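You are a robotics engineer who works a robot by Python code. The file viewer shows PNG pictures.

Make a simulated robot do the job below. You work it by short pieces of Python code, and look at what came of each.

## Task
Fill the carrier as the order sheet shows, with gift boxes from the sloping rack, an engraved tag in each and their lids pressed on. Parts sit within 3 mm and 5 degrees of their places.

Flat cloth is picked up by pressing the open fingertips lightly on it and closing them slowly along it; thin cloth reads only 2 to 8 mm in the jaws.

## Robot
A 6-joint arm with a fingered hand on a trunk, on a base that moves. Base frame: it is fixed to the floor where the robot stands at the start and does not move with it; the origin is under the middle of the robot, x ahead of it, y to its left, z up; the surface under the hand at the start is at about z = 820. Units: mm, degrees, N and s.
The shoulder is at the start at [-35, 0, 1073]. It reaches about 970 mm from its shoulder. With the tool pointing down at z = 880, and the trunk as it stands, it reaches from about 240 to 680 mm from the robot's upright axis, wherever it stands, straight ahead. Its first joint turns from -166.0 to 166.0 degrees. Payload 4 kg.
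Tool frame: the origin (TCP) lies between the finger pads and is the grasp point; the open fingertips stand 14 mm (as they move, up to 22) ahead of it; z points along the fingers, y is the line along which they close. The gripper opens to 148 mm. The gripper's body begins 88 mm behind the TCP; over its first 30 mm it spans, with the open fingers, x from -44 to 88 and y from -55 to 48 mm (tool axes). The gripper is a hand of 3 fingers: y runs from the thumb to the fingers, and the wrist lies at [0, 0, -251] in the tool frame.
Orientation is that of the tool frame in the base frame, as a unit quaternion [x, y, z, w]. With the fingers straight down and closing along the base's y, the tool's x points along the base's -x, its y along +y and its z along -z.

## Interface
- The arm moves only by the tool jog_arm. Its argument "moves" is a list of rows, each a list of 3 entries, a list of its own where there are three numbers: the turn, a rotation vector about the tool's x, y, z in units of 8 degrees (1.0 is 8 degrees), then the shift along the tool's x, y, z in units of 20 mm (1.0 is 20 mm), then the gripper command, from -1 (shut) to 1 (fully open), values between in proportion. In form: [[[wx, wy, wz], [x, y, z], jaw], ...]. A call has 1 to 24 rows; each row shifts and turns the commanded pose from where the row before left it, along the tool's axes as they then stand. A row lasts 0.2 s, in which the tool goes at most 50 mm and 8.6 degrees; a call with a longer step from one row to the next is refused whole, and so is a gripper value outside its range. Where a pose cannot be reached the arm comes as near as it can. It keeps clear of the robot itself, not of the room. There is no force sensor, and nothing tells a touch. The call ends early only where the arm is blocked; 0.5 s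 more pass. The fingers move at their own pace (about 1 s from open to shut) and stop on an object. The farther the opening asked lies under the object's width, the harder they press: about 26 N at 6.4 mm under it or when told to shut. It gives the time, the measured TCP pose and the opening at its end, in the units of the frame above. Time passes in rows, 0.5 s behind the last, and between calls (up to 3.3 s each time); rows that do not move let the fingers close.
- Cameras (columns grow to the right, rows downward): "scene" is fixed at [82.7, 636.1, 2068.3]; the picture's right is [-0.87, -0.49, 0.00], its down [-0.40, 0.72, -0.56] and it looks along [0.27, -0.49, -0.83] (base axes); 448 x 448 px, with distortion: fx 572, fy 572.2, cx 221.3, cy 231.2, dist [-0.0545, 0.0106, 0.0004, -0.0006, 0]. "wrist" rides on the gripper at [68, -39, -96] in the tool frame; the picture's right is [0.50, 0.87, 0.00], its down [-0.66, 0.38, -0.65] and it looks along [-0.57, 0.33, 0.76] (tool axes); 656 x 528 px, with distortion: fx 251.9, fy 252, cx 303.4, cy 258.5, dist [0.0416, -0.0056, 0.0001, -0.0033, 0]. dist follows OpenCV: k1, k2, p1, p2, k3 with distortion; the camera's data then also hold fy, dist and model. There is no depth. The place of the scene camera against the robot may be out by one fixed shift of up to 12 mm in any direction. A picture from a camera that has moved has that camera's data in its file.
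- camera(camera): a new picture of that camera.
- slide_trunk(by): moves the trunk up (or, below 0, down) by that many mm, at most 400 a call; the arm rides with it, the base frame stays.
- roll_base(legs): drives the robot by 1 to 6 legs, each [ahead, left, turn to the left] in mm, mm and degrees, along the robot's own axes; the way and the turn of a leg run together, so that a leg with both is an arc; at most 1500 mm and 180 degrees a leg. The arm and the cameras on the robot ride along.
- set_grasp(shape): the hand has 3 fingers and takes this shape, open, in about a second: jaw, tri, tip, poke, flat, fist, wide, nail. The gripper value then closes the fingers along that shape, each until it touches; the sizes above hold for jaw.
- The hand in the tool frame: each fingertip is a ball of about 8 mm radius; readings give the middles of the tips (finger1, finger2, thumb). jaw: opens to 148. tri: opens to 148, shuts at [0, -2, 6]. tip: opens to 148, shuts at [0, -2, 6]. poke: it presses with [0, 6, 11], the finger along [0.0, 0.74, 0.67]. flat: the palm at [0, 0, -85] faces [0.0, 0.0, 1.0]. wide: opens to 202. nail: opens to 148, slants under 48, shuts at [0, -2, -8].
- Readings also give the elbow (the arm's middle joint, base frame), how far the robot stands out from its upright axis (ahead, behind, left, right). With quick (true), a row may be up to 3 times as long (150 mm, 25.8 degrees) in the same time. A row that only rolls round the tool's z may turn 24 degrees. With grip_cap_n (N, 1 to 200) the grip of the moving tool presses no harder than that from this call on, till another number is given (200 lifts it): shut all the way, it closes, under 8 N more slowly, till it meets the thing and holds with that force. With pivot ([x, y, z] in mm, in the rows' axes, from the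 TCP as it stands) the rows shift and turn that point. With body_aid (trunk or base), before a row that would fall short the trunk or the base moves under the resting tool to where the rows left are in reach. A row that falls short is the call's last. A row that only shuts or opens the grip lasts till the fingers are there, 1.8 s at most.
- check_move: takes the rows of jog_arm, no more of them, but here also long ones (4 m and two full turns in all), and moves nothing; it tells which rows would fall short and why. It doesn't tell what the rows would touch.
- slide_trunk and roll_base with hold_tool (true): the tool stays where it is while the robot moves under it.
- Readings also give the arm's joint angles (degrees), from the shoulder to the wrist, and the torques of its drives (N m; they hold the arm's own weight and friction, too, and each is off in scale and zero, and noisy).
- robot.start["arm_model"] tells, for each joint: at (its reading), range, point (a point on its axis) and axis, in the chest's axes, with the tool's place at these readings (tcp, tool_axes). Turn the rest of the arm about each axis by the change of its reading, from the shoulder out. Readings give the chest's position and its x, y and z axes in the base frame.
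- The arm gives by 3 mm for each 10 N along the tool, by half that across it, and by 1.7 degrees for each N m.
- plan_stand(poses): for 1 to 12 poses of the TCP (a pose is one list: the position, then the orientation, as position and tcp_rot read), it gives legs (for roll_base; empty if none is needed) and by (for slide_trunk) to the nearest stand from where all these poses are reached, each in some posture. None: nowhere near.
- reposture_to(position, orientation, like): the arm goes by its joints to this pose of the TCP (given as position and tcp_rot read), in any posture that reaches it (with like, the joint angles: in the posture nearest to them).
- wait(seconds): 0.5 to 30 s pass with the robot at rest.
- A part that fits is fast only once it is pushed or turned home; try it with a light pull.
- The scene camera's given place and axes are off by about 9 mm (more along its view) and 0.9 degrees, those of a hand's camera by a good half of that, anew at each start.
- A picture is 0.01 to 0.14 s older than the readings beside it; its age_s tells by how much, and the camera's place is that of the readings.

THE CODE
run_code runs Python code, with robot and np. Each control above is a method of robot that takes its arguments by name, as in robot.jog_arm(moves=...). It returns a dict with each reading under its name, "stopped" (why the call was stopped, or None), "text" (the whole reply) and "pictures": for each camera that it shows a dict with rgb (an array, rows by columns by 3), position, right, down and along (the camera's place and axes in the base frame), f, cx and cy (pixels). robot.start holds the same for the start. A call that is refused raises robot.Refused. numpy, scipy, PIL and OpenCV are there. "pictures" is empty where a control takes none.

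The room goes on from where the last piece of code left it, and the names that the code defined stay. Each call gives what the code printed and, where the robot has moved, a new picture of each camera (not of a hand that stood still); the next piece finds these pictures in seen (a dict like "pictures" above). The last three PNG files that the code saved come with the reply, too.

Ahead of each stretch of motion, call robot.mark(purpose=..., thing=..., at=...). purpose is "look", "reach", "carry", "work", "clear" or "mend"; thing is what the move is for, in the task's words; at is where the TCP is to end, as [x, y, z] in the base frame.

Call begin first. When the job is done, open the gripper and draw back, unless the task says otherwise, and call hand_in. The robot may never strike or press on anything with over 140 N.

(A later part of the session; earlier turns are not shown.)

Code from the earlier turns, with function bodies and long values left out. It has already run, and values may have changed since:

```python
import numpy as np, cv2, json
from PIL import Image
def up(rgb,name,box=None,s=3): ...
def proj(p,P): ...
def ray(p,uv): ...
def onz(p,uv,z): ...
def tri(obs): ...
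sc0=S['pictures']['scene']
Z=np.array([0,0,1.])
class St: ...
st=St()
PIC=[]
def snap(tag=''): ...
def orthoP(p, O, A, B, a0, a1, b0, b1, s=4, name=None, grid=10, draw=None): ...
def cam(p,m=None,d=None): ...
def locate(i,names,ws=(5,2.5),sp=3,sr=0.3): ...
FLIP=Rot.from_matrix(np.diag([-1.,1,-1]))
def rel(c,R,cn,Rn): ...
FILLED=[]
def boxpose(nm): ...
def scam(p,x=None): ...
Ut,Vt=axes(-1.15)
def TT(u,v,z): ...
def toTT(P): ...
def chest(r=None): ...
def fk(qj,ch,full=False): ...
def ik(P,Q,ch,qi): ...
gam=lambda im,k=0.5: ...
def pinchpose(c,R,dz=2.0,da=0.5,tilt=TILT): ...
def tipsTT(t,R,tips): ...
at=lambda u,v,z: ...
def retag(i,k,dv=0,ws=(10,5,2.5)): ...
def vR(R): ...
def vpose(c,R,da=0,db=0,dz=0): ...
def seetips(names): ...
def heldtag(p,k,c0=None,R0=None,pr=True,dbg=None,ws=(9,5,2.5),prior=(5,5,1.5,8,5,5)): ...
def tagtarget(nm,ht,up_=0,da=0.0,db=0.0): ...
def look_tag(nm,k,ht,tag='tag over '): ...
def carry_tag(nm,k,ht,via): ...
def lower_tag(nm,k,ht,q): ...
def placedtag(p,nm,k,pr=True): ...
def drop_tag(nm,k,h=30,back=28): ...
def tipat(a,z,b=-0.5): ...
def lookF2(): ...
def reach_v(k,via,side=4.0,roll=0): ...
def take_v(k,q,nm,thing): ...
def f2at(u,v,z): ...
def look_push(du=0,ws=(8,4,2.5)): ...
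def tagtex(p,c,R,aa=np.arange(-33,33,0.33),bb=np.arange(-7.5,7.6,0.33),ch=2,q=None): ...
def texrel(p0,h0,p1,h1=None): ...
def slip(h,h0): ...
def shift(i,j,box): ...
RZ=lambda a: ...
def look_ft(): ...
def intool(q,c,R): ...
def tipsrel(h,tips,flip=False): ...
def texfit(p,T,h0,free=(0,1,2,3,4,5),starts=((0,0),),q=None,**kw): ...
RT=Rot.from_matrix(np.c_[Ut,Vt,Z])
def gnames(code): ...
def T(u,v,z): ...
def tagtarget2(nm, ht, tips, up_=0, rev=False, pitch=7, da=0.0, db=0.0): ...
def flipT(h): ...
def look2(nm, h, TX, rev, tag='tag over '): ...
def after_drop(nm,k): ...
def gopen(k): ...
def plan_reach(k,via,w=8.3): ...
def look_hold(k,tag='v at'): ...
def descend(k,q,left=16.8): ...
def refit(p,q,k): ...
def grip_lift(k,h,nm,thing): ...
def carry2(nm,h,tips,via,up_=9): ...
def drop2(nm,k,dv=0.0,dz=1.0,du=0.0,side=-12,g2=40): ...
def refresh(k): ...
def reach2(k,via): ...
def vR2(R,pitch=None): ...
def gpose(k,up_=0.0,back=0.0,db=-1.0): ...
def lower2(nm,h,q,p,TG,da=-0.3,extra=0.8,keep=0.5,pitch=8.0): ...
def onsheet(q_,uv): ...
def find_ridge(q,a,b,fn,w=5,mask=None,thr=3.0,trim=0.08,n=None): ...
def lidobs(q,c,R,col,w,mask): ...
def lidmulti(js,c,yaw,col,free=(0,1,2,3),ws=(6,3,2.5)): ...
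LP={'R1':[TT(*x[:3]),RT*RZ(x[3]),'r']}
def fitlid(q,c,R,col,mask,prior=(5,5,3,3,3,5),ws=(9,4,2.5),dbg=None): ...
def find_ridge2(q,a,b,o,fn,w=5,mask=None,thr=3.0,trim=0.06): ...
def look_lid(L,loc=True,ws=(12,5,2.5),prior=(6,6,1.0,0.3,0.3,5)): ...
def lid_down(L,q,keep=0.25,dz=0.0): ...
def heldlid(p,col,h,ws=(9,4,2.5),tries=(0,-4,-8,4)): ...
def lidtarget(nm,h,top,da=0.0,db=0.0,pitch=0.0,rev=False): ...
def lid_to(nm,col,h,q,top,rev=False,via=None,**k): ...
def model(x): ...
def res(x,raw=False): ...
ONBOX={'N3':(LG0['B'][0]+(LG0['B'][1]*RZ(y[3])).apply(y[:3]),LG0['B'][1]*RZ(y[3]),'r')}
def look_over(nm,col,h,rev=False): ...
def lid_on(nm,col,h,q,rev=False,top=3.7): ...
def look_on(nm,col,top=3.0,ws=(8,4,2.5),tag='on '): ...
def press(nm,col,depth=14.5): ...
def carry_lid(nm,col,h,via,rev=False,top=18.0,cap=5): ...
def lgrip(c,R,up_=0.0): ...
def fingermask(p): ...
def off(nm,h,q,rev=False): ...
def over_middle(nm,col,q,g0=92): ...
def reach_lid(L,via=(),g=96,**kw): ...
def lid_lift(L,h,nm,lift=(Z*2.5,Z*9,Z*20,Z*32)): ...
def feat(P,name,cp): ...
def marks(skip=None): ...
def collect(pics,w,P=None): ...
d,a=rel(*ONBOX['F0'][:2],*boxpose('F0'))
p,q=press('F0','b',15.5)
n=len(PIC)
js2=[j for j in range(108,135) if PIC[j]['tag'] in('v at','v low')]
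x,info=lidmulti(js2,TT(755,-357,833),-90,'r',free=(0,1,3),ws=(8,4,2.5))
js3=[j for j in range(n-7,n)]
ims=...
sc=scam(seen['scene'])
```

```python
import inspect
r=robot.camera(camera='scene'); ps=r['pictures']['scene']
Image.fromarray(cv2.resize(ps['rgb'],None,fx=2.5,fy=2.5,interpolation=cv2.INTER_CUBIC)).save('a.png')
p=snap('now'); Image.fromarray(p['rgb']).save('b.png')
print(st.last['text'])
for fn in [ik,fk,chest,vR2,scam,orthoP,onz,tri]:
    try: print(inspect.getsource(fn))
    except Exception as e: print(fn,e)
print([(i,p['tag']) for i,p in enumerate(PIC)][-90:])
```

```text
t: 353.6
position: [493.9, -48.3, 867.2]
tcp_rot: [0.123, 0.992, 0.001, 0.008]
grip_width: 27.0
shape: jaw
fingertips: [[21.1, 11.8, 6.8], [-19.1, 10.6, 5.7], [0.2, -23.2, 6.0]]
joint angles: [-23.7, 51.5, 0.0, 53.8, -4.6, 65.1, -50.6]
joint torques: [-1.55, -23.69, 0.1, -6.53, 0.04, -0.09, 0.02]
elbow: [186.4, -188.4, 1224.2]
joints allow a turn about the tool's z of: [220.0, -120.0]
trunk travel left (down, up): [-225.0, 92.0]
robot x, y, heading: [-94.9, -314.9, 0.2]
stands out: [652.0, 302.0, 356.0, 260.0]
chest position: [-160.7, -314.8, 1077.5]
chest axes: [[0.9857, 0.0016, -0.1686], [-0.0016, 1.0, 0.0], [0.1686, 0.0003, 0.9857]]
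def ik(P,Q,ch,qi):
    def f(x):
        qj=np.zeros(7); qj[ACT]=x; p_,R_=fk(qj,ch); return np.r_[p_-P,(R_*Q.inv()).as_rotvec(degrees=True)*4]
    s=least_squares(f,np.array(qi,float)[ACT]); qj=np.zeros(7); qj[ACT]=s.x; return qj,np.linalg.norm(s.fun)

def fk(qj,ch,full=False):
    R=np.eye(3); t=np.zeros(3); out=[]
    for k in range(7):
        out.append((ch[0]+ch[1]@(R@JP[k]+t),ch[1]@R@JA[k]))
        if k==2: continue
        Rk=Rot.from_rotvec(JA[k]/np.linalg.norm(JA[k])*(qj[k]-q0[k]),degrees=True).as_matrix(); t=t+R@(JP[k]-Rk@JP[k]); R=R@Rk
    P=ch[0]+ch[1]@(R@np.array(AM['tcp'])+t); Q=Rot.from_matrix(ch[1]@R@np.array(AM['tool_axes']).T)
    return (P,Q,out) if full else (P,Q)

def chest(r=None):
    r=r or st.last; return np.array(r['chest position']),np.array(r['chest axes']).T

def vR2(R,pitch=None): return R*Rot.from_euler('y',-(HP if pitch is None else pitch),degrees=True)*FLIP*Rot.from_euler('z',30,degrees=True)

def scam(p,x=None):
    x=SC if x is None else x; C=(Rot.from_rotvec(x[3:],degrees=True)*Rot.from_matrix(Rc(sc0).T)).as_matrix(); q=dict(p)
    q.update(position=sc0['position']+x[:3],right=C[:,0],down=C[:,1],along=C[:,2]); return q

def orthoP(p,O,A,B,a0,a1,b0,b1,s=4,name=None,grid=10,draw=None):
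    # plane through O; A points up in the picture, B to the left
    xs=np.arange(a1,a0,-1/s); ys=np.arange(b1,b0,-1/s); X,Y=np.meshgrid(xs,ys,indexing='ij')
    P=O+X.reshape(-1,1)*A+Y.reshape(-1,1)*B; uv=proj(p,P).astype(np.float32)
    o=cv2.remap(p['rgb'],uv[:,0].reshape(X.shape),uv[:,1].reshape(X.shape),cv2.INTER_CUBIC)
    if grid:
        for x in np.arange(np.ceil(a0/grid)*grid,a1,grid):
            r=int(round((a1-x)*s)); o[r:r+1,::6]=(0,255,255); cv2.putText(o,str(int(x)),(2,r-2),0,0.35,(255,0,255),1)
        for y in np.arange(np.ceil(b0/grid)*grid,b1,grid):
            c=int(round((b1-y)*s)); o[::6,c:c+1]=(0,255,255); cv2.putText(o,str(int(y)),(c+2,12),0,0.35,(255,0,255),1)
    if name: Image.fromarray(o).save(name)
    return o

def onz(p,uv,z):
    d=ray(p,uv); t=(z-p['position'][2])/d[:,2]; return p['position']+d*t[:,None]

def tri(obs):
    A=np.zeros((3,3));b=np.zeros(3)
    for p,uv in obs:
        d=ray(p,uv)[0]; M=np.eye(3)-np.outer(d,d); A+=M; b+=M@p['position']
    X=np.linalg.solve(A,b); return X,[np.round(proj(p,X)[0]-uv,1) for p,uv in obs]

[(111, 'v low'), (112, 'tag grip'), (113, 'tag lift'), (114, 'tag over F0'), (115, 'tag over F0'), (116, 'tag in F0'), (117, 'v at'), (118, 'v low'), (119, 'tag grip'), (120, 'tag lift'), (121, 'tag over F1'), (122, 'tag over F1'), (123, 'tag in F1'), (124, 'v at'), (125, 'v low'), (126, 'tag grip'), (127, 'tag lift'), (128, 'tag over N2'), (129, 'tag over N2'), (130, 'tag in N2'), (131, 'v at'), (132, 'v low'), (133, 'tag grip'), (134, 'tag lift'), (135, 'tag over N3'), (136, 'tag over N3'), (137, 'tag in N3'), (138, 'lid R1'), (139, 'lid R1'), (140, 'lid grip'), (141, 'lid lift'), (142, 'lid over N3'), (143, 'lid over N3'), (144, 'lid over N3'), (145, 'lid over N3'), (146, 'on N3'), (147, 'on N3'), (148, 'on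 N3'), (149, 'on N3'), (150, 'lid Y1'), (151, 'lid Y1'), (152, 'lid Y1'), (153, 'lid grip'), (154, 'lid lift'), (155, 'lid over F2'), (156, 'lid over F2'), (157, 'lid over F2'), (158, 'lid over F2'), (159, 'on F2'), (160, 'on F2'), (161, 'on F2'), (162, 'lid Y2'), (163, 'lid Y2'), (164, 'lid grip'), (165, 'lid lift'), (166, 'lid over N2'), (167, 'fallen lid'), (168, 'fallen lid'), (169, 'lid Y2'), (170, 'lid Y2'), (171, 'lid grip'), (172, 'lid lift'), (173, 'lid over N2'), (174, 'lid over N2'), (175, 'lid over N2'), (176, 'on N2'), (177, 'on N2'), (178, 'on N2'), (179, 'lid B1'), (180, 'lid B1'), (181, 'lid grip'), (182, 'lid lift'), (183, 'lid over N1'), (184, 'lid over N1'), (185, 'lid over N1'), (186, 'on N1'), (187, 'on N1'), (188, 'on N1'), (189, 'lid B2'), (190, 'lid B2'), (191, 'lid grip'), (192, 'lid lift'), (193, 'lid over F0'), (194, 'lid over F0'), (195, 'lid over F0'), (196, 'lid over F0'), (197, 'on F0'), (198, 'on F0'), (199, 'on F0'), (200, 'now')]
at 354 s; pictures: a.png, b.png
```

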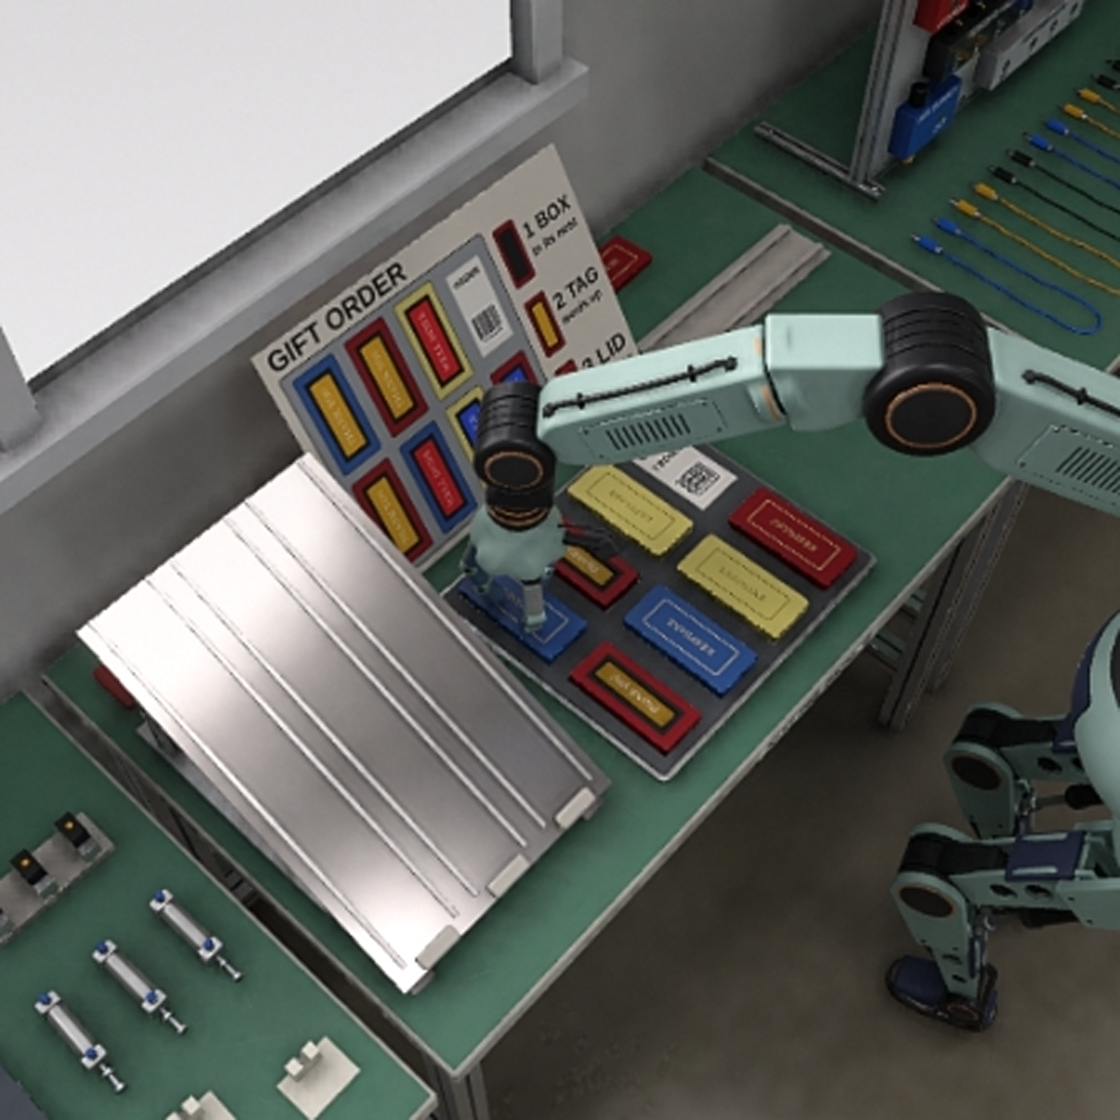

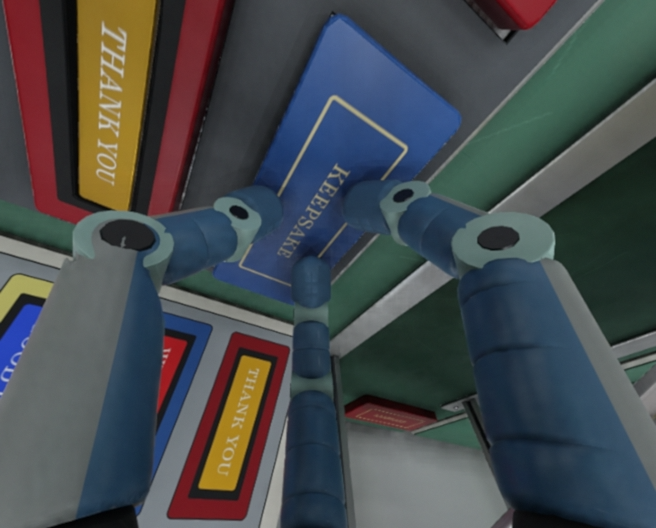

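```python
p=PIC[200]; p['filled']=list(FILLED); q=locate(200,marks(),sp=1.5,sr=0.25); print(p['d'],toTT(q['position']))
im=q['rgb'][330:528,320:560]; im=(255*(im/255.)**0.6).astype(np.uint8)
Image.fromarray(cv2.resize(im,None,fx=5,fy=5,interpolation=cv2.INTER_CUBIC)).save('a.png')
im=ps['rgb'][230:330,0:100]; im=(255*(im/255.)**0.7).astype(np.uint8)
Image.fromarray(cv2.resize(im,None,fx=10,fy=10,interpolation=cv2.INTER_CUBIC)).save('b.png')
im=ps['rgb'][0:150,190:340]; im=(255*(im/255.)**0.7).astype(np.uint8)
Image.fromarray(cv2.resize(im,None,fx=7,fy=7,interpolation=cv2.INTER_CUBIC)).save('c.png')
```

```text
[ 0.09476576  0.13518792  0.02495735  0.09302348 -0.03495205  0.17935951] [431.51597061  33.65334509 953.54464655]
at 354 s; pictures: a.png, b.png, c.png
```

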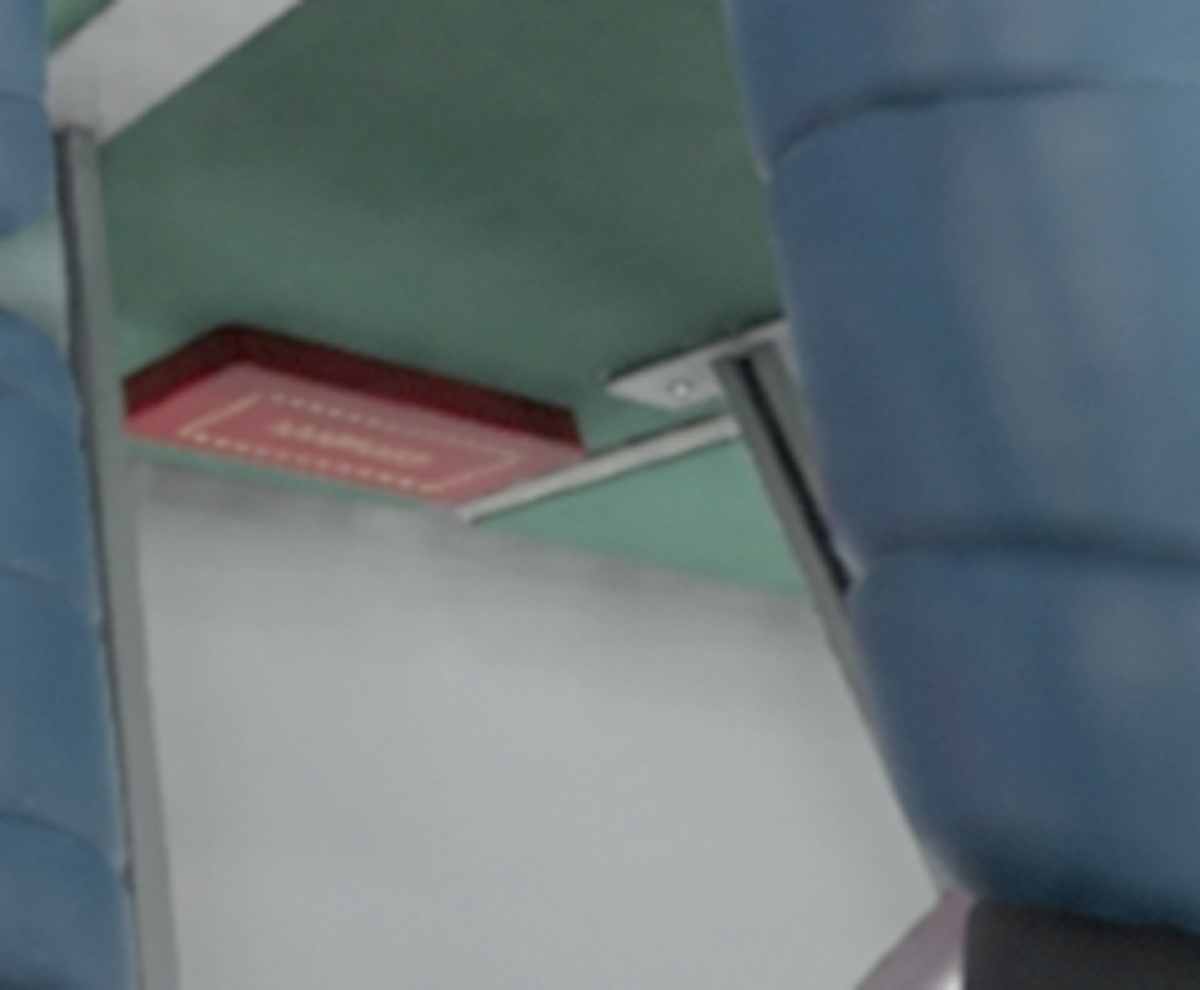

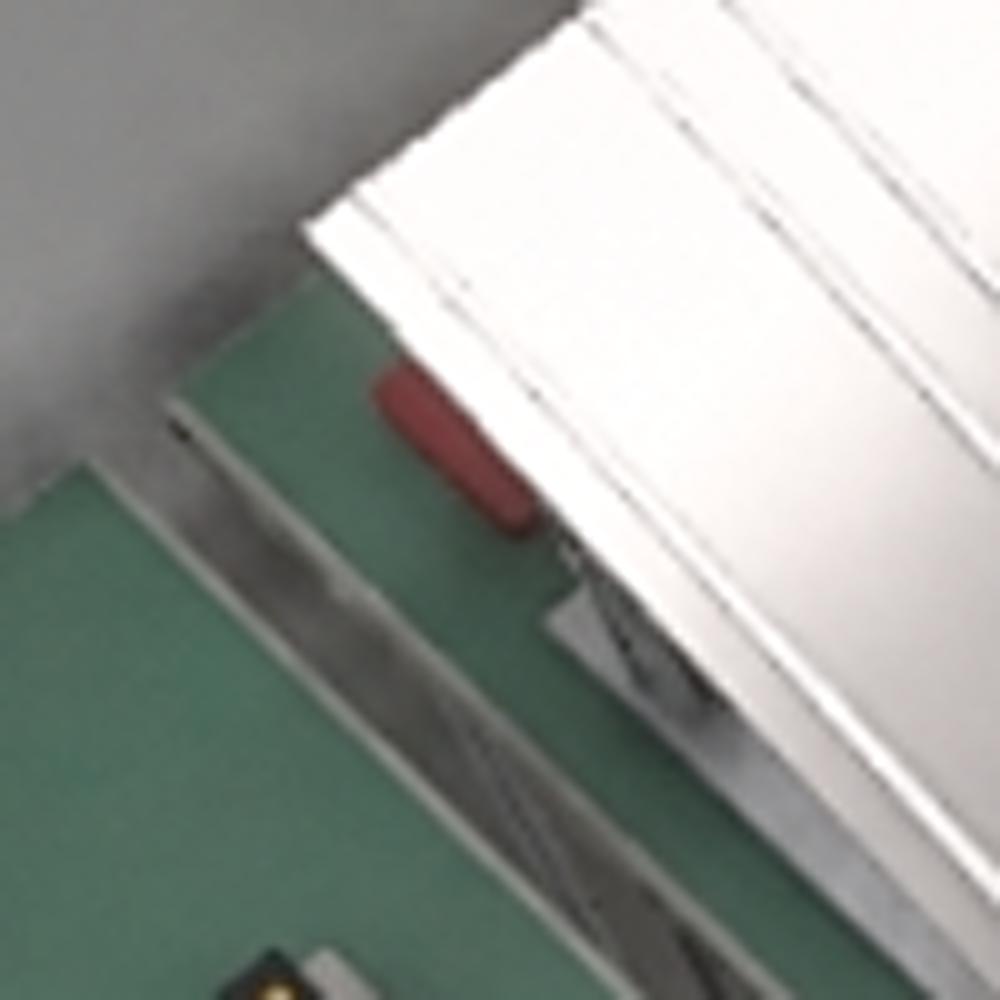

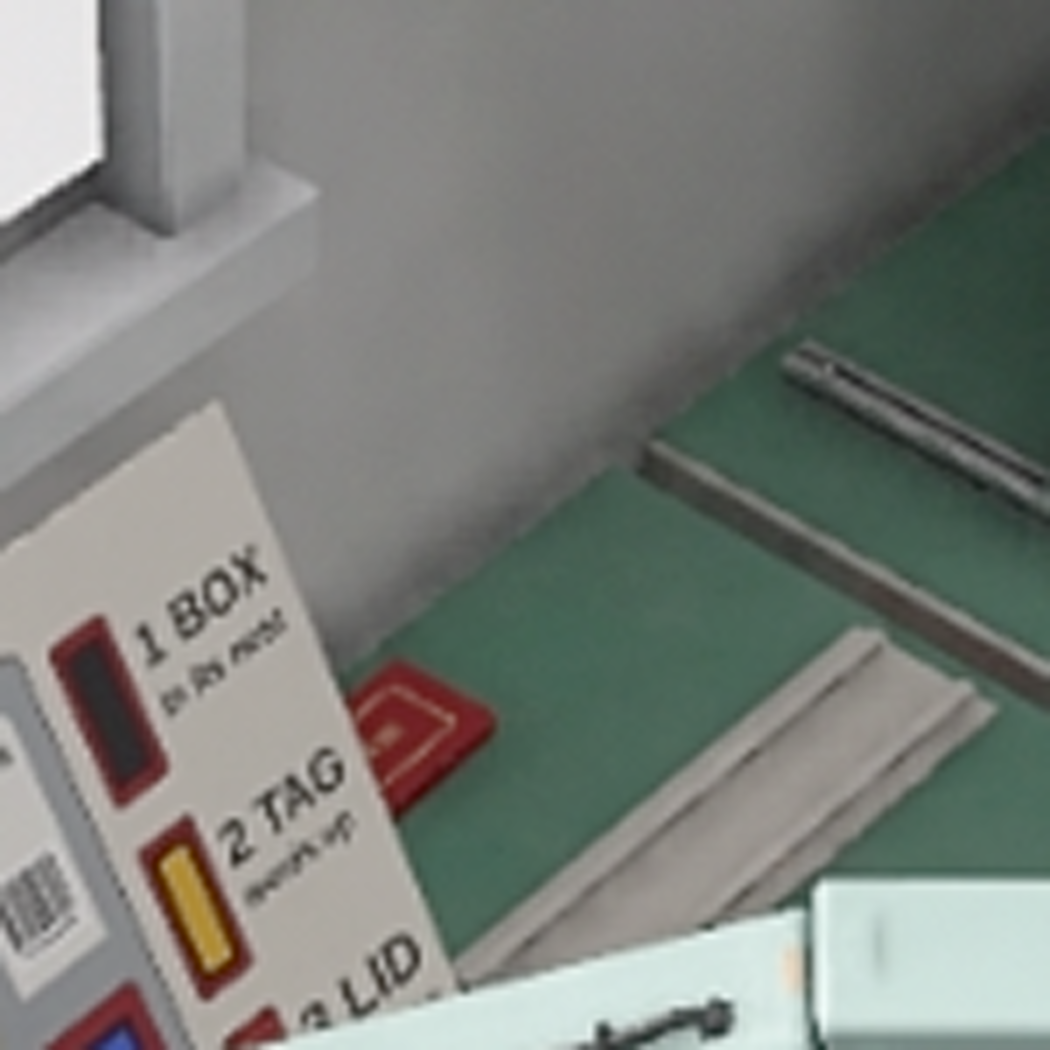

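```python
S=scam(ps)
for z in (1111,1121,1131,1141):
    print(z,[toTT(x).round(1) for x in onz(S,np.array([[234.9,26.4],[226.6,21.6],[190+170/7-.5,236/7-.5],[190+245/7-.5,175/7-.5],[190+103/7-.5,200/7-.5]]),z)])
print('table back',[toTT(x).round(1) for x in onz(S,np.array([[190+615/7-.5,462/7-.5],[190+350/7-.5,660/7-.5],[16.3,269.3],[30,257],[8,276]]),821)])
f_=lambda x,y:[320+x/5-.5,330+y/5-.5]
print('lid top',[toTT(x).round(1) for x in onz(q,np.array([f_(228,360),f_(585,452),f_(452,508)]),833)])
print('lid bot',[toTT(x).round(1) for x in onz(q,np.array([f_(228,325),f_(572,410)]),821)])
print('table back',[toTT(x).round(1) for x in onz(q,np.array([f_(140,458),f_(460,518),f_(800,597)]),821)])
print('foot',[toTT(x).round(1) for x in onz(q,np.array([f_(607,388),f_(660,408),f_(712,362),f_(775,342)]),825)])
print('scene lid',[toTT(x).round(1) for x in onz(S,np.array([[37.0-.5,230+39.5-.5],[52-.5,230+53.5-.5]]),829)])
print('scene foot',[toTT(x).round(1) for x in onz(S,np.array([[54.5-.5,230+62-.5],[64-.5,230+71-.5],[72-.5,230+70.5-.5]]),825)])
print('rack corner',[toTT(onz(S,np.array([[30-.5,230+23-.5]]),z)[0]).round(1) for z in (1014,1024,1034)])
```

```text
1111 [array([ 792.3, -366.5, 1111. ]), array([ 823.2, -367.1, 1111. ]), array([ 814.6, -306.4, 1111. ]), array([ 818.8, -353.7, 1111. ]), array([ 849. , -305.3, 1111. ])]
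1121 [array([ 783.3, -356.2, 1121. ]), array([ 813.9, -356.8, 1121. ]), array([ 805.4, -296.7, 1121. ]), array([ 809.5, -343.5, 1121. ]), array([ 839.4, -295.6, 1121. ])]
1131 [array([ 774.3, -345.9, 1131. ]), array([ 804.6, -346.5, 1131. ]), array([ 796.2, -287. , 1131. ]), array([ 800.3, -333.4, 1131. ]), array([ 829.9, -285.9, 1131. ])]
1141 [array([ 765.3, -335.6, 1141. ]), array([ 795.3, -336.2, 1141. ]), array([ 787. , -277.3, 1141. ]), array([ 791. , -323.2, 1141. ]), array([ 820.3, -276.3, 1141. ])]
table back [array([ 809.8, -604.1,  821. ]), array([ 812.6, -417.6,  821. ]), array([808.4, 449. , 821. ]), array([812.1, 402.5, 821. ]), array([808. , 475.3, 821. ])]
lid top [array([705. , 280.6, 833. ]), array([706.4, 413. , 833. ]), array([767.8, 422.1, 833. ])]
lid bot [array([712., 289., 821.]), array([709. , 417.2, 821. ])]
table back [array([816. , 335.7, 821. ]), array([808.5, 471.9, 821. ]), array([811.4, 661.5, 821. ])]
foot [array([682.8, 399.6, 825. ]), array([685.7, 424.7, 825. ]), array([654. , 406.6, 825. ]), array([635.9, 407.8, 825. ])]
scene lid [array([765.1, 414.5, 829. ]), array([704.5, 413.8, 829. ])]
scene foot [array([683.3, 423.9, 825. ]), array([646.1, 423.6, 825. ]), array([632.6, 409.3, 825. ])]
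rack corner [array([ 685.9,  431.2, 1014. ]), array([ 678.8,  433. , 1024. ]), array([ 671.6,  434.9, 1034. ])]
at 354 s; pictures: none, as the robot has not moved
```

```python
for nm_,X_ in (('corner',TT(779,-351,1106)),('mid',TT(779,0,1106)),('left',TT(779,400,1106)),('left2',TT(779,600,1106)),('R2',TT(790,-362,833)),('gapR',TT(809,-612,821)),('gapL',TT(809,460,821))):
    L_=[]
    for i,p in enumerate(PIC):
        try: q_=cam(p)
        except Exception as e: continue
        uv=proj(q_,X_[None])[0]
        if 3<uv[0]<653 and 3<uv[1]<525: L_.append((i,uv.round().astype(int).tolist(),int(np.linalg.norm(q_['position']-X_))))
    print(nm_,L_[:60])
```

```text
corner []
mid [(0, [179, 497], 598), (1, [142, 442], 481)]
left [(0, [343, 514], 845), (1, [370, 472], 645), (2, [289, 405], 484), (3, [296, 452], 473), (4, [294, 473], 468), (5, [294, 473], 467), (6, [295, 475], 467), (7, [295, 478], 466), (8, [295, 479], 466), (9, [294, 479], 467), (10, [294, 475], 468), (11, [297, 449], 473), (16, [180, 429], 287), (17, [180, 429], 287), (18, [193, 389], 294), (19, [179, 428], 286), (20, [181, 428], 286), (21, [194, 389], 293), (25, [230, 472], 427), (26, [228, 471], 428), (27, [230, 470], 427), (28, [238, 434], 434), (33, [153, 462], 410), (34, [152, 464], 410), (38, [257, 492], 575), (39, [258, 493], 576), (43, [202, 485], 550), (44, [202, 486], 549), (48, [138, 481], 536), (49, [135, 482], 535), (50, [138, 482], 535), (51, [149, 453], 539)]
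left2 [(0, [392, 520], 1005), (1, [442, 484], 793), (2, [381, 426], 600), (3, [398, 469], 594), (4, [401, 487], 589), (5, [401, 488], 588), (6, [402, 490], 588), (7, [403, 492], 588), (8, [403, 493], 588), (9, [402, 493], 588), (10, [401, 489], 589), (11, [398, 466], 594), (16, [363, 457], 370), (17, [363, 457], 370), (18, [359, 424], 376), (19, [363, 463], 368), (20, [365, 463], 368), (21, [361, 429], 373), (25, [359, 491], 522), (26, [356, 491], 522), (27, [358, 490], 522), (28, [355, 458], 528), (33, [306, 482], 472), (34, [306, 483], 471), (38, [356, 503], 677), (39, [356, 504], 677), (43, [314, 497], 627), (44, [314, 498], 626), (48, [268, 493], 585), (49, [266, 494], 584), (50, [268, 494], 584), (51, [270, 468], 588)]
R2 [(0, [38, 268], 656), (37, [13, 396], 549), (55, [43, 374], 498), (56, [353, 364], 385), (57, [388, 410], 345), (58, [392, 421], 342), (59, [392, 423], 342), (60, [392, 424], 341), (61, [393, 426], 341), (62, [393, 427], 341), (63, [393, 429], 341), (64, [393, 429], 341), (65, [388, 404], 347), (66, [388, 404], 347), (71, [358, 422], 314), (72, [359, 420], 313), (73, [354, 394], 320), (74, [323, 387], 336), (75, [421, 321], 327), (76, [426, 329], 321), (77, [429, 335], 322), (78, [425, 325], 324), (79, [468, 389], 294), (80, [469, 389], 294), (81, [461, 376], 297), (82, [90, 421], 610), (83, [92, 429], 607), (84, [111, 413], 636), (85, [77, 462], 455), (86, [70, 467], 449), (87, [70, 465], 448), (88, [101, 494], 519), (89, [98, 494], 512), (90, [174, 406], 467), (91, [459, 377], 266), (92, [452, 382], 269), (93, [445, 363], 274), (95, [29, 468], 475), (96, [29, 468], 475), (97, [45, 497], 508), (109, [388, 354], 257), (110, [388, 354], 257), (111, [375, 371], 257), (112, [374, 371], 257), (113, [372, 354], 262), (115, [5, 326], 571), (117, [345, 353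], 248), (118, [340, 366], 248), (119, [340, 368], 247), (120, [338, 352], 252), (121, [58, 344], 505), (122, [33, 362], 498), (123, [64, 369], 515), (124, [302, 343], 246), (125, [297, 360], 246), (126, [295, 360], 247), (127, [295, 345], 252), (128, [178, 382], 576), (129, [173, 371], 576), (130, [171, 403], 591)]
gapR [(56, [164, 308], 334), (57, [152, 355], 279), (58, [147, 366], 274), (59, [147, 367], 274), (60, [146, 369], 274), (61, [145, 371], 273), (62, [144, 372], 272), (63, [144, 374], 272), (64, [143, 374], 272), (65, [157, 348], 281), (66, [157, 347], 281), (71, [81, 362], 279), (72, [82, 360], 278), (73, [100, 332], 288), (74, [82, 328], 325), (75, [199, 304], 311), (76, [197, 312], 303), (77, [198, 318], 302), (78, [200, 309], 305), (79, [190, 369], 276), (80, [190, 369], 275), (81, [193, 357], 280), (90, [10, 407], 628), (91, [172, 373], 286), (92, [169, 378], 291), (93, [176, 362], 297), (109, [122, 347], 314), (110, [122, 347], 314), (111, [100, 359], 316), (112, [99, 359], 316), (113, [109, 343], 320), (117, [79, 348], 337), (118, [70, 361], 341), (119, [69, 361], 341), (120, [78, 347], 345), (124, [43, 341], 367), (125, [32, 356], 369), (126, [32, 356], 371), (127, [41, 342], 375), (128, [55, 382], 740), (129, [47, 370], 739), (130, [39, 401], 746), (131, [12, 346], 399), (133, [4, 356], 402), (134, [14, 342], 405), (135, [97, 372], 684), (136, [97, 363], 682), (137, [15, 388], 672), (138, [134, 447], 622), (139, [129, 460], 616), (140, [128, 460], 615), (141, [138, 437], 621), (142, [57, 448], 662), (143, [43, 454], 659), (144, [36, 457], 658), (145, [33, 461], 656), (146, [61, 441], 695), (147, [59, 444], 694), (148, [58, 444], 694), (149, [73, 420], 675)]
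gapL [(0, [338, 391], 971), (1, [370, 339], 770), (2, [335, 270], 598), (3, [343, 291], 563), (4, [344, 298], 548), (5, [344, 298], 546), (6, [344, 299], 545), (7, [345, 300], 544), (8, [345, 301], 543), (9, [344, 301], 542), (10, [343, 299], 546), (11, [344, 289], 564), (12, [477, 484], 705), (13, [475, 475], 702), (14, [473, 483], 704), (15, [464, 460], 710), (16, [297, 215], 403), (17, [297, 215], 403), (18, [299, 205], 428), (19, [302, 217], 402), (20, [303, 217], 402), (21, [304, 206], 427), (22, [442, 460], 635), (23, [444, 467], 633), (24, [436, 442], 641), (25, [310, 286], 501), (26, [309, 286], 501), (27, [310, 286], 501), (28, [310, 272], 527), (29, [402, 447], 572), (30, [401, 448], 573), (31, [408, 452], 571), (32, [401, 427], 579), (33, [267, 269], 476), (34, [267, 269], 474), (35, [438, 483], 863), (36, [443, 489], 860), (37, [437, 470], 865), (38, [314, 330], 624), (39, [315, 330], 624), (40, [410, 471], 799), (41, [413, 482], 797), (42, [408, 461], 803), (43, [280, 318], 590), (44, [281, 318], 589), (45, [381, 469], 738), (46, [384, 474], 737), (47, [380, 451], 743), (48, [243, 305], 569), (49, [241, 305], 567), (50, [243, 306], 567), (51, [245, 294], 586), (52, [354, 463], 682), (53, [356, 471], 681), (54, [353, 442], 689), (55, [466, 459], 849), (56, [625, 453], 1101), (74, [646, 470], 1037), (82, [580, 424], 713), (83, [586, 420], 712)]
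at 354 s; pictures: none, as the robot has not moved
```

```python
def G(im,g=0.7): return (255*(im/255.)**g).astype(np.uint8)
Image.fromarray(cv2.resize(G(PIC[18]['rgb']),None,fx=2,fy=2,interpolation=cv2.INTER_CUBIC)).save('a.png')
Image.fromarray(cv2.resize(G(PIC[117]['rgb']),None,fx=2,fy=2,interpolation=cv2.INTER_CUBIC)).save('b.png')
Image.fromarray(cv2.resize(G(PIC[1]['rgb']),None,fx=2,fy=2,interpolation=cv2.INTER_CUBIC)).save('c.png')
for i in (18,117,1): print(toTT(cam(PIC[i])['position']).round(1))
```

```text
[ 487.2  363.3 1087.4]
[ 568.8 -404.5  937. ]
[ 298.5  -31.3 1122.7]
at 354 s; pictures: a.png, b.png, c.png
```

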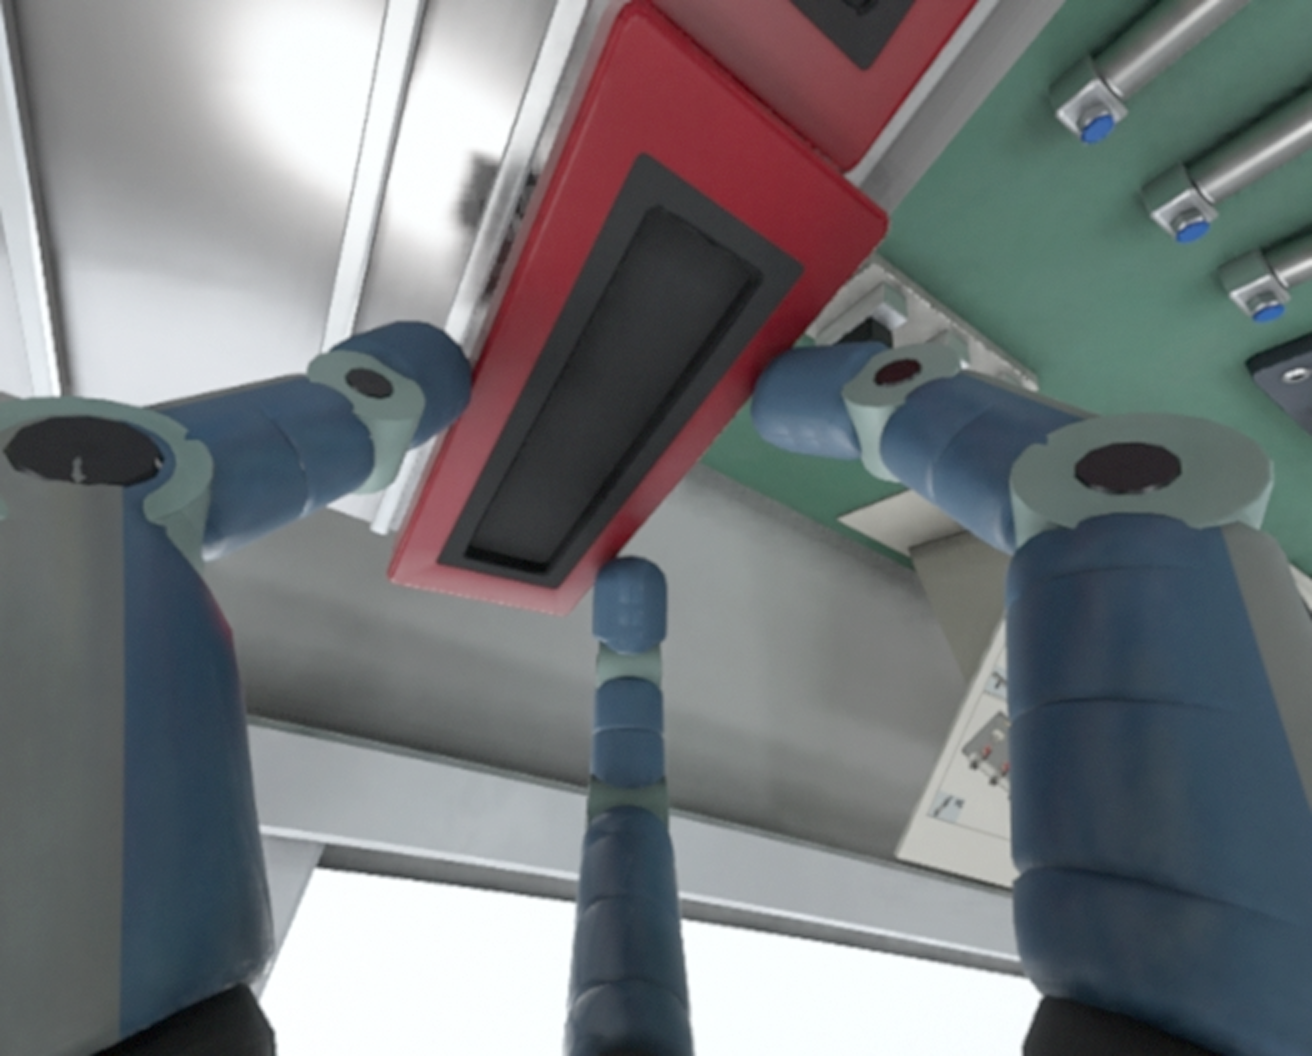

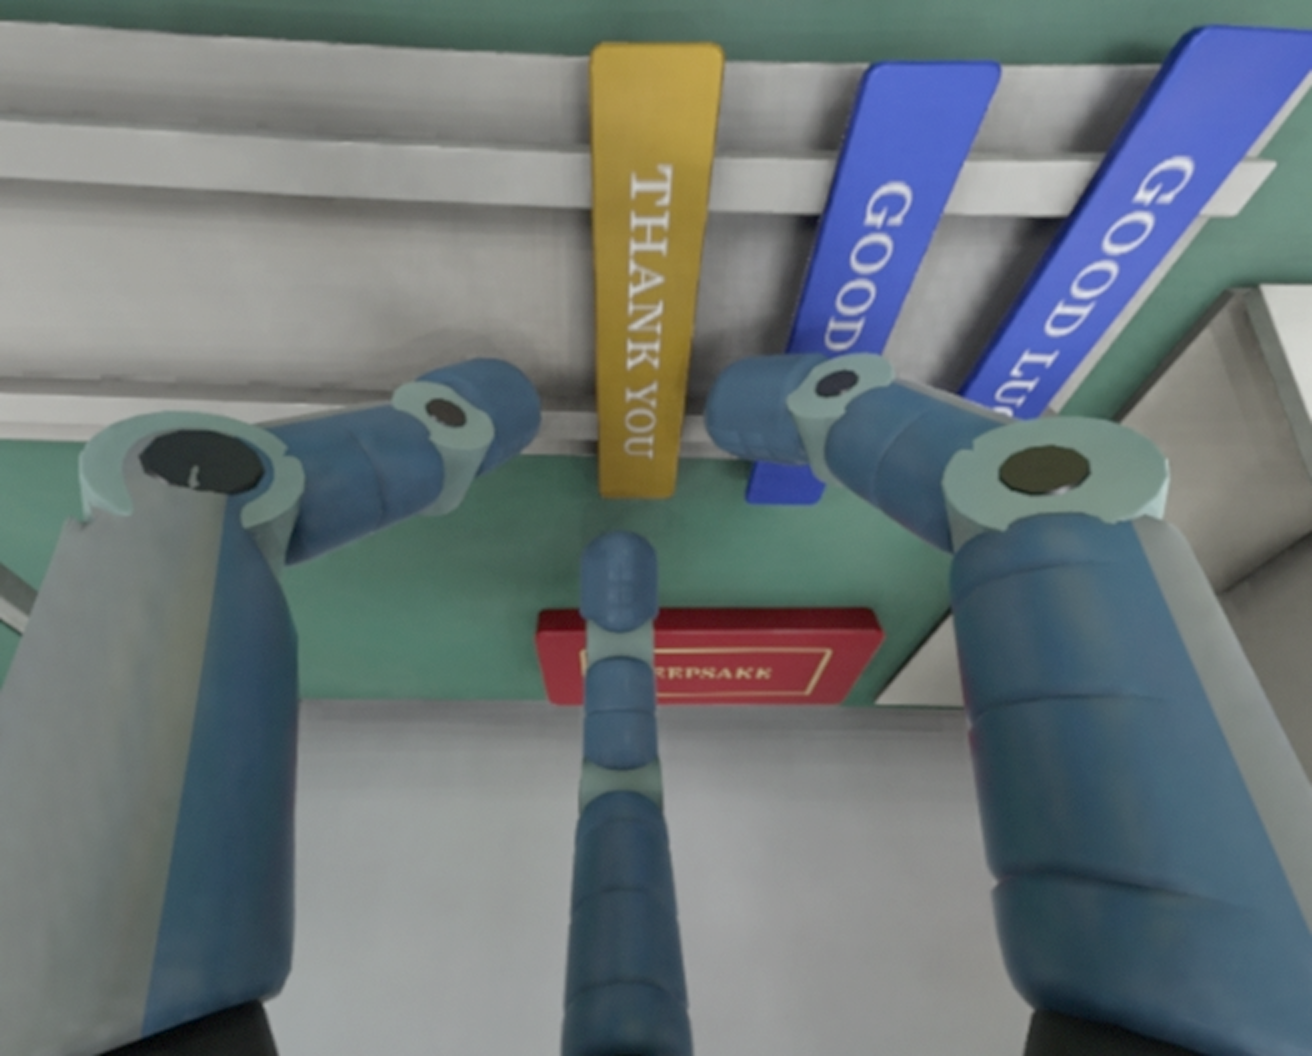

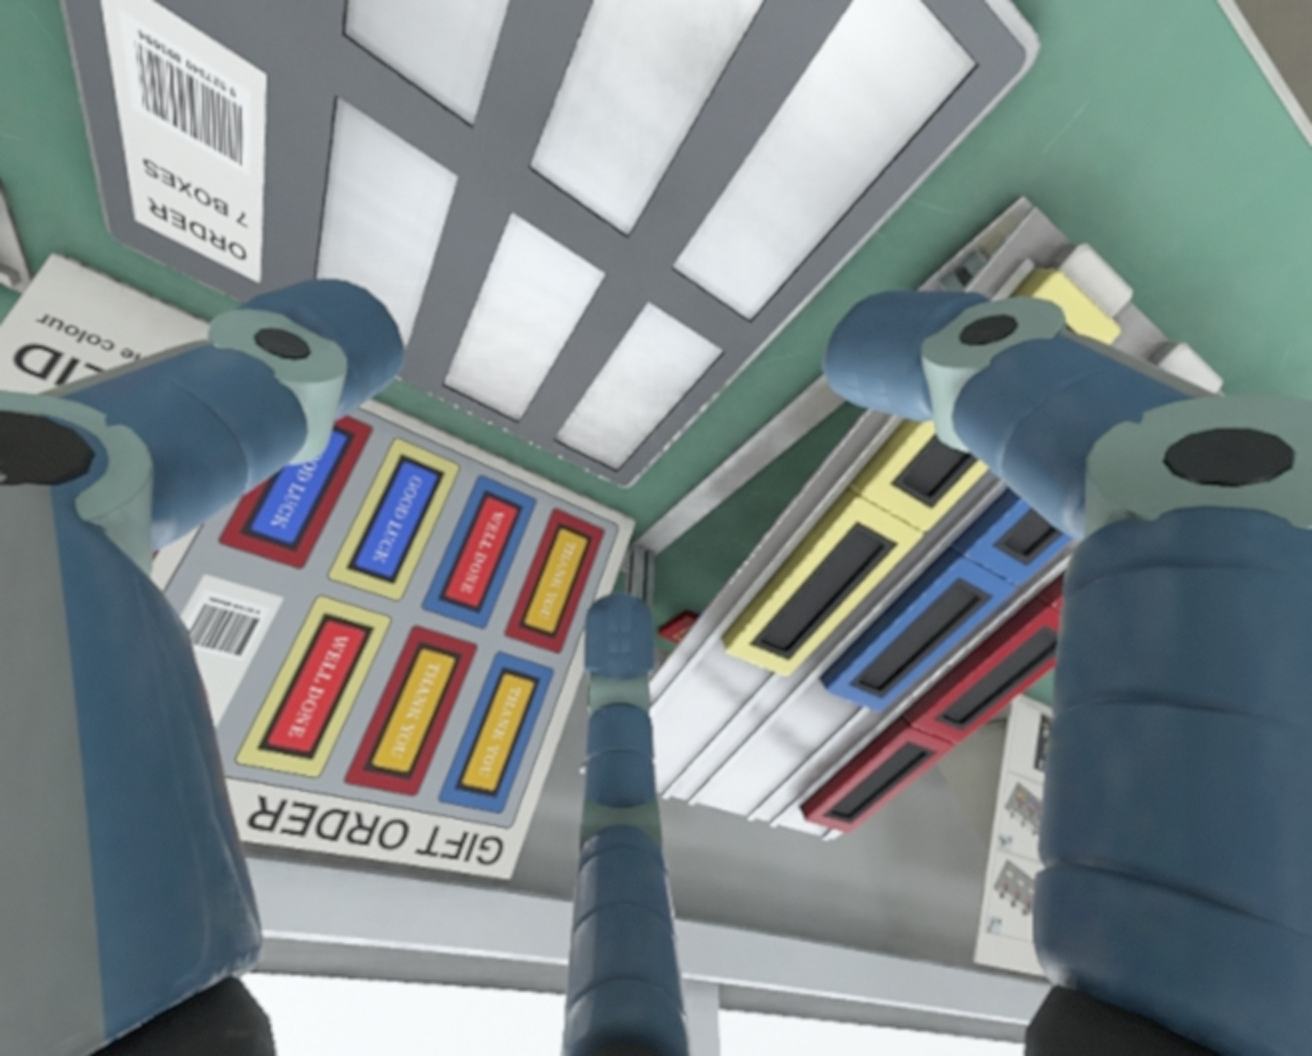

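```python
def onu(q_,uv,u):
    d=ray(q_,np.array(uv,float)); t=(u-toTT(q_['position'])[0])/(d@Ut); return [toTT(q_['position']+d[i]*t[i]).round(1).tolist() for i in range(len(d))]
h_=lambda L:[[x/2-.25,y/2-.25] for x,y in L]
for u in (774,783,792):
    print(u,'18 top',onu(cam(PIC[18]),h_([(265,826),(680,893),(1015,958)]),u),'bot',onu(cam(PIC[18]),h_([(250,725),(680,820),(1010,888)]),u))
    print(u,'1 top',onu(cam(PIC[1]),h_([(265,929),(560,948),(1030,1003)]),u))
    print(u,'scene',onu(S,[[234.9,26.4],[100,120],[0,190]],u)[:1])
print('neigh sheet',[toTT(x).round(0) for x in onz(cam(PIC[18]),np.array(h_([(838,519),(908,555),(915,492),(700,462),(905,568)])),821)])
print(onu(cam(PIC[18]),h_([(897,857)]),756))
print('117 back',[toTT(x).round(0) for x in onz(cam(PIC[117]),np.array(h_([(305,699),(540,702),(900,706),(876,703)])),821)])
```

```text
774 18 top [[774.0, 359.7, 1129.7], [774.0, 571.5, 1130.2], [774.0, 871.3, 1131.0]] bot [[774.0, 336.9, 1095.2], [774.0, 565.8, 1096.3], [774.0, 877.8, 1088.3]]
774 1 top [[774.0, -1.2, 1128.6], [774.0, 209.0, 1123.5], [774.0, 846.2, 1114.7]]
774 scene [[774.0, -345.5, 1131.3]]
783 18 top [[783.0, 359.6, 1131.0], [783.0, 578.0, 1131.6], [783.0, 887.2, 1132.3]] bot [[783.0, 336.1, 1095.5], [783.0, 572.1, 1096.6], [783.0, 894.0, 1088.4]]
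783 1 top [[783.0, -0.6, 1128.7], [783.0, 213.5, 1123.5], [783.0, 862.8, 1114.6]]
783 scene [[783.0, -355.9, 1121.3]]
792 18 top [[792.0, 359.5, 1132.3], [792.0, 584.5, 1132.9], [792.0, 903.2, 1133.7]] bot [[792.0, 335.2, 1095.7], [792.0, 578.5, 1096.9], [792.0, 910.1, 1088.4]]
792 1 top [[792.0, -0.1, 1128.8], [792.0, 218.1, 1123.5], [792.0, 879.4, 1114.4]]
792 scene [[792.0, -366.2, 1111.3]]
neigh sheet [array([791., 717., 821.]), array([791., 815., 821.]), array([717., 720., 821.]), array([809., 565., 821.]), array([811., 839., 821.])]
[[756.0, 726.9, 1087.4]]
117 back [array([ 811., -546.,  821.]), array([ 813., -433.,  821.]), array([ 810., -254.,  821.]), array([ 807., -267.,  821.])]
at 354 s; pictures: none, as the robot has not moved
```

```python
im=G(ps['rgb'][170:448,270:448],0.6); Image.fromarray(cv2.resize(im,None,fx=4,fy=4,interpolation=cv2.INTER_CUBIC)).save('a.png')
im=G(ps['rgb'][330:448,60:260],0.6); Image.fromarray(cv2.resize(im,None,fx=6,fy=6,interpolation=cv2.INTER_CUBIC)).save('b.png')
Image.fromarray(cv2.resize(G(sc0['rgb'],0.7),None,fx=2.5,fy=2.5,interpolation=cv2.INTER_CUBIC)).save('c.png')
print(robot.start['arm_model'])
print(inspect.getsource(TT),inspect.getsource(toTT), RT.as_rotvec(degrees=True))
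Rg=RT*RZ(88)*FLIP
for P_ in ([TT(709,-365,835)],[TT(722,341,835)],[TT(722,341,835),TT(722,490,860)]):
    print(robot.plan_stand(poses=[list(map(float,np.r_[x,Rg.as_quat()])) for x in P_])['text'])
```

```text
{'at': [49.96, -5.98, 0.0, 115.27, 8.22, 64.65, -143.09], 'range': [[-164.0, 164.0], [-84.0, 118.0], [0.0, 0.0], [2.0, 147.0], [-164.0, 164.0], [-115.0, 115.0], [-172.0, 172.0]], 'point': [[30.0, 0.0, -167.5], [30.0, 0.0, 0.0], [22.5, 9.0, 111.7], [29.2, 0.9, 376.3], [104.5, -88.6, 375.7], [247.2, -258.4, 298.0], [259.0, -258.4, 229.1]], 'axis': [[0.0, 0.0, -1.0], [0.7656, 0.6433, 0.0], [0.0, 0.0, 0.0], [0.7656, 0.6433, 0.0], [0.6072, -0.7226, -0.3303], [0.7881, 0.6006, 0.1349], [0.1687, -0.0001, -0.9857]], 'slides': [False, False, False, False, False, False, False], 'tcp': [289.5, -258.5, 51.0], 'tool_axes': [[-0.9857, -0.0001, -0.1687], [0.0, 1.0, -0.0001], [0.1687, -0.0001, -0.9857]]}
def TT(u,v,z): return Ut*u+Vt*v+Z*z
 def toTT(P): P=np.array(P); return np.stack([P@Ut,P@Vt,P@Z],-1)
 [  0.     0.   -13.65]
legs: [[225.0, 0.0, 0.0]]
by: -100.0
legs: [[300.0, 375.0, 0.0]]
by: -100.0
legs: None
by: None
at 354 s; pictures: scene, wrist, a.png, b.png, c.png
```

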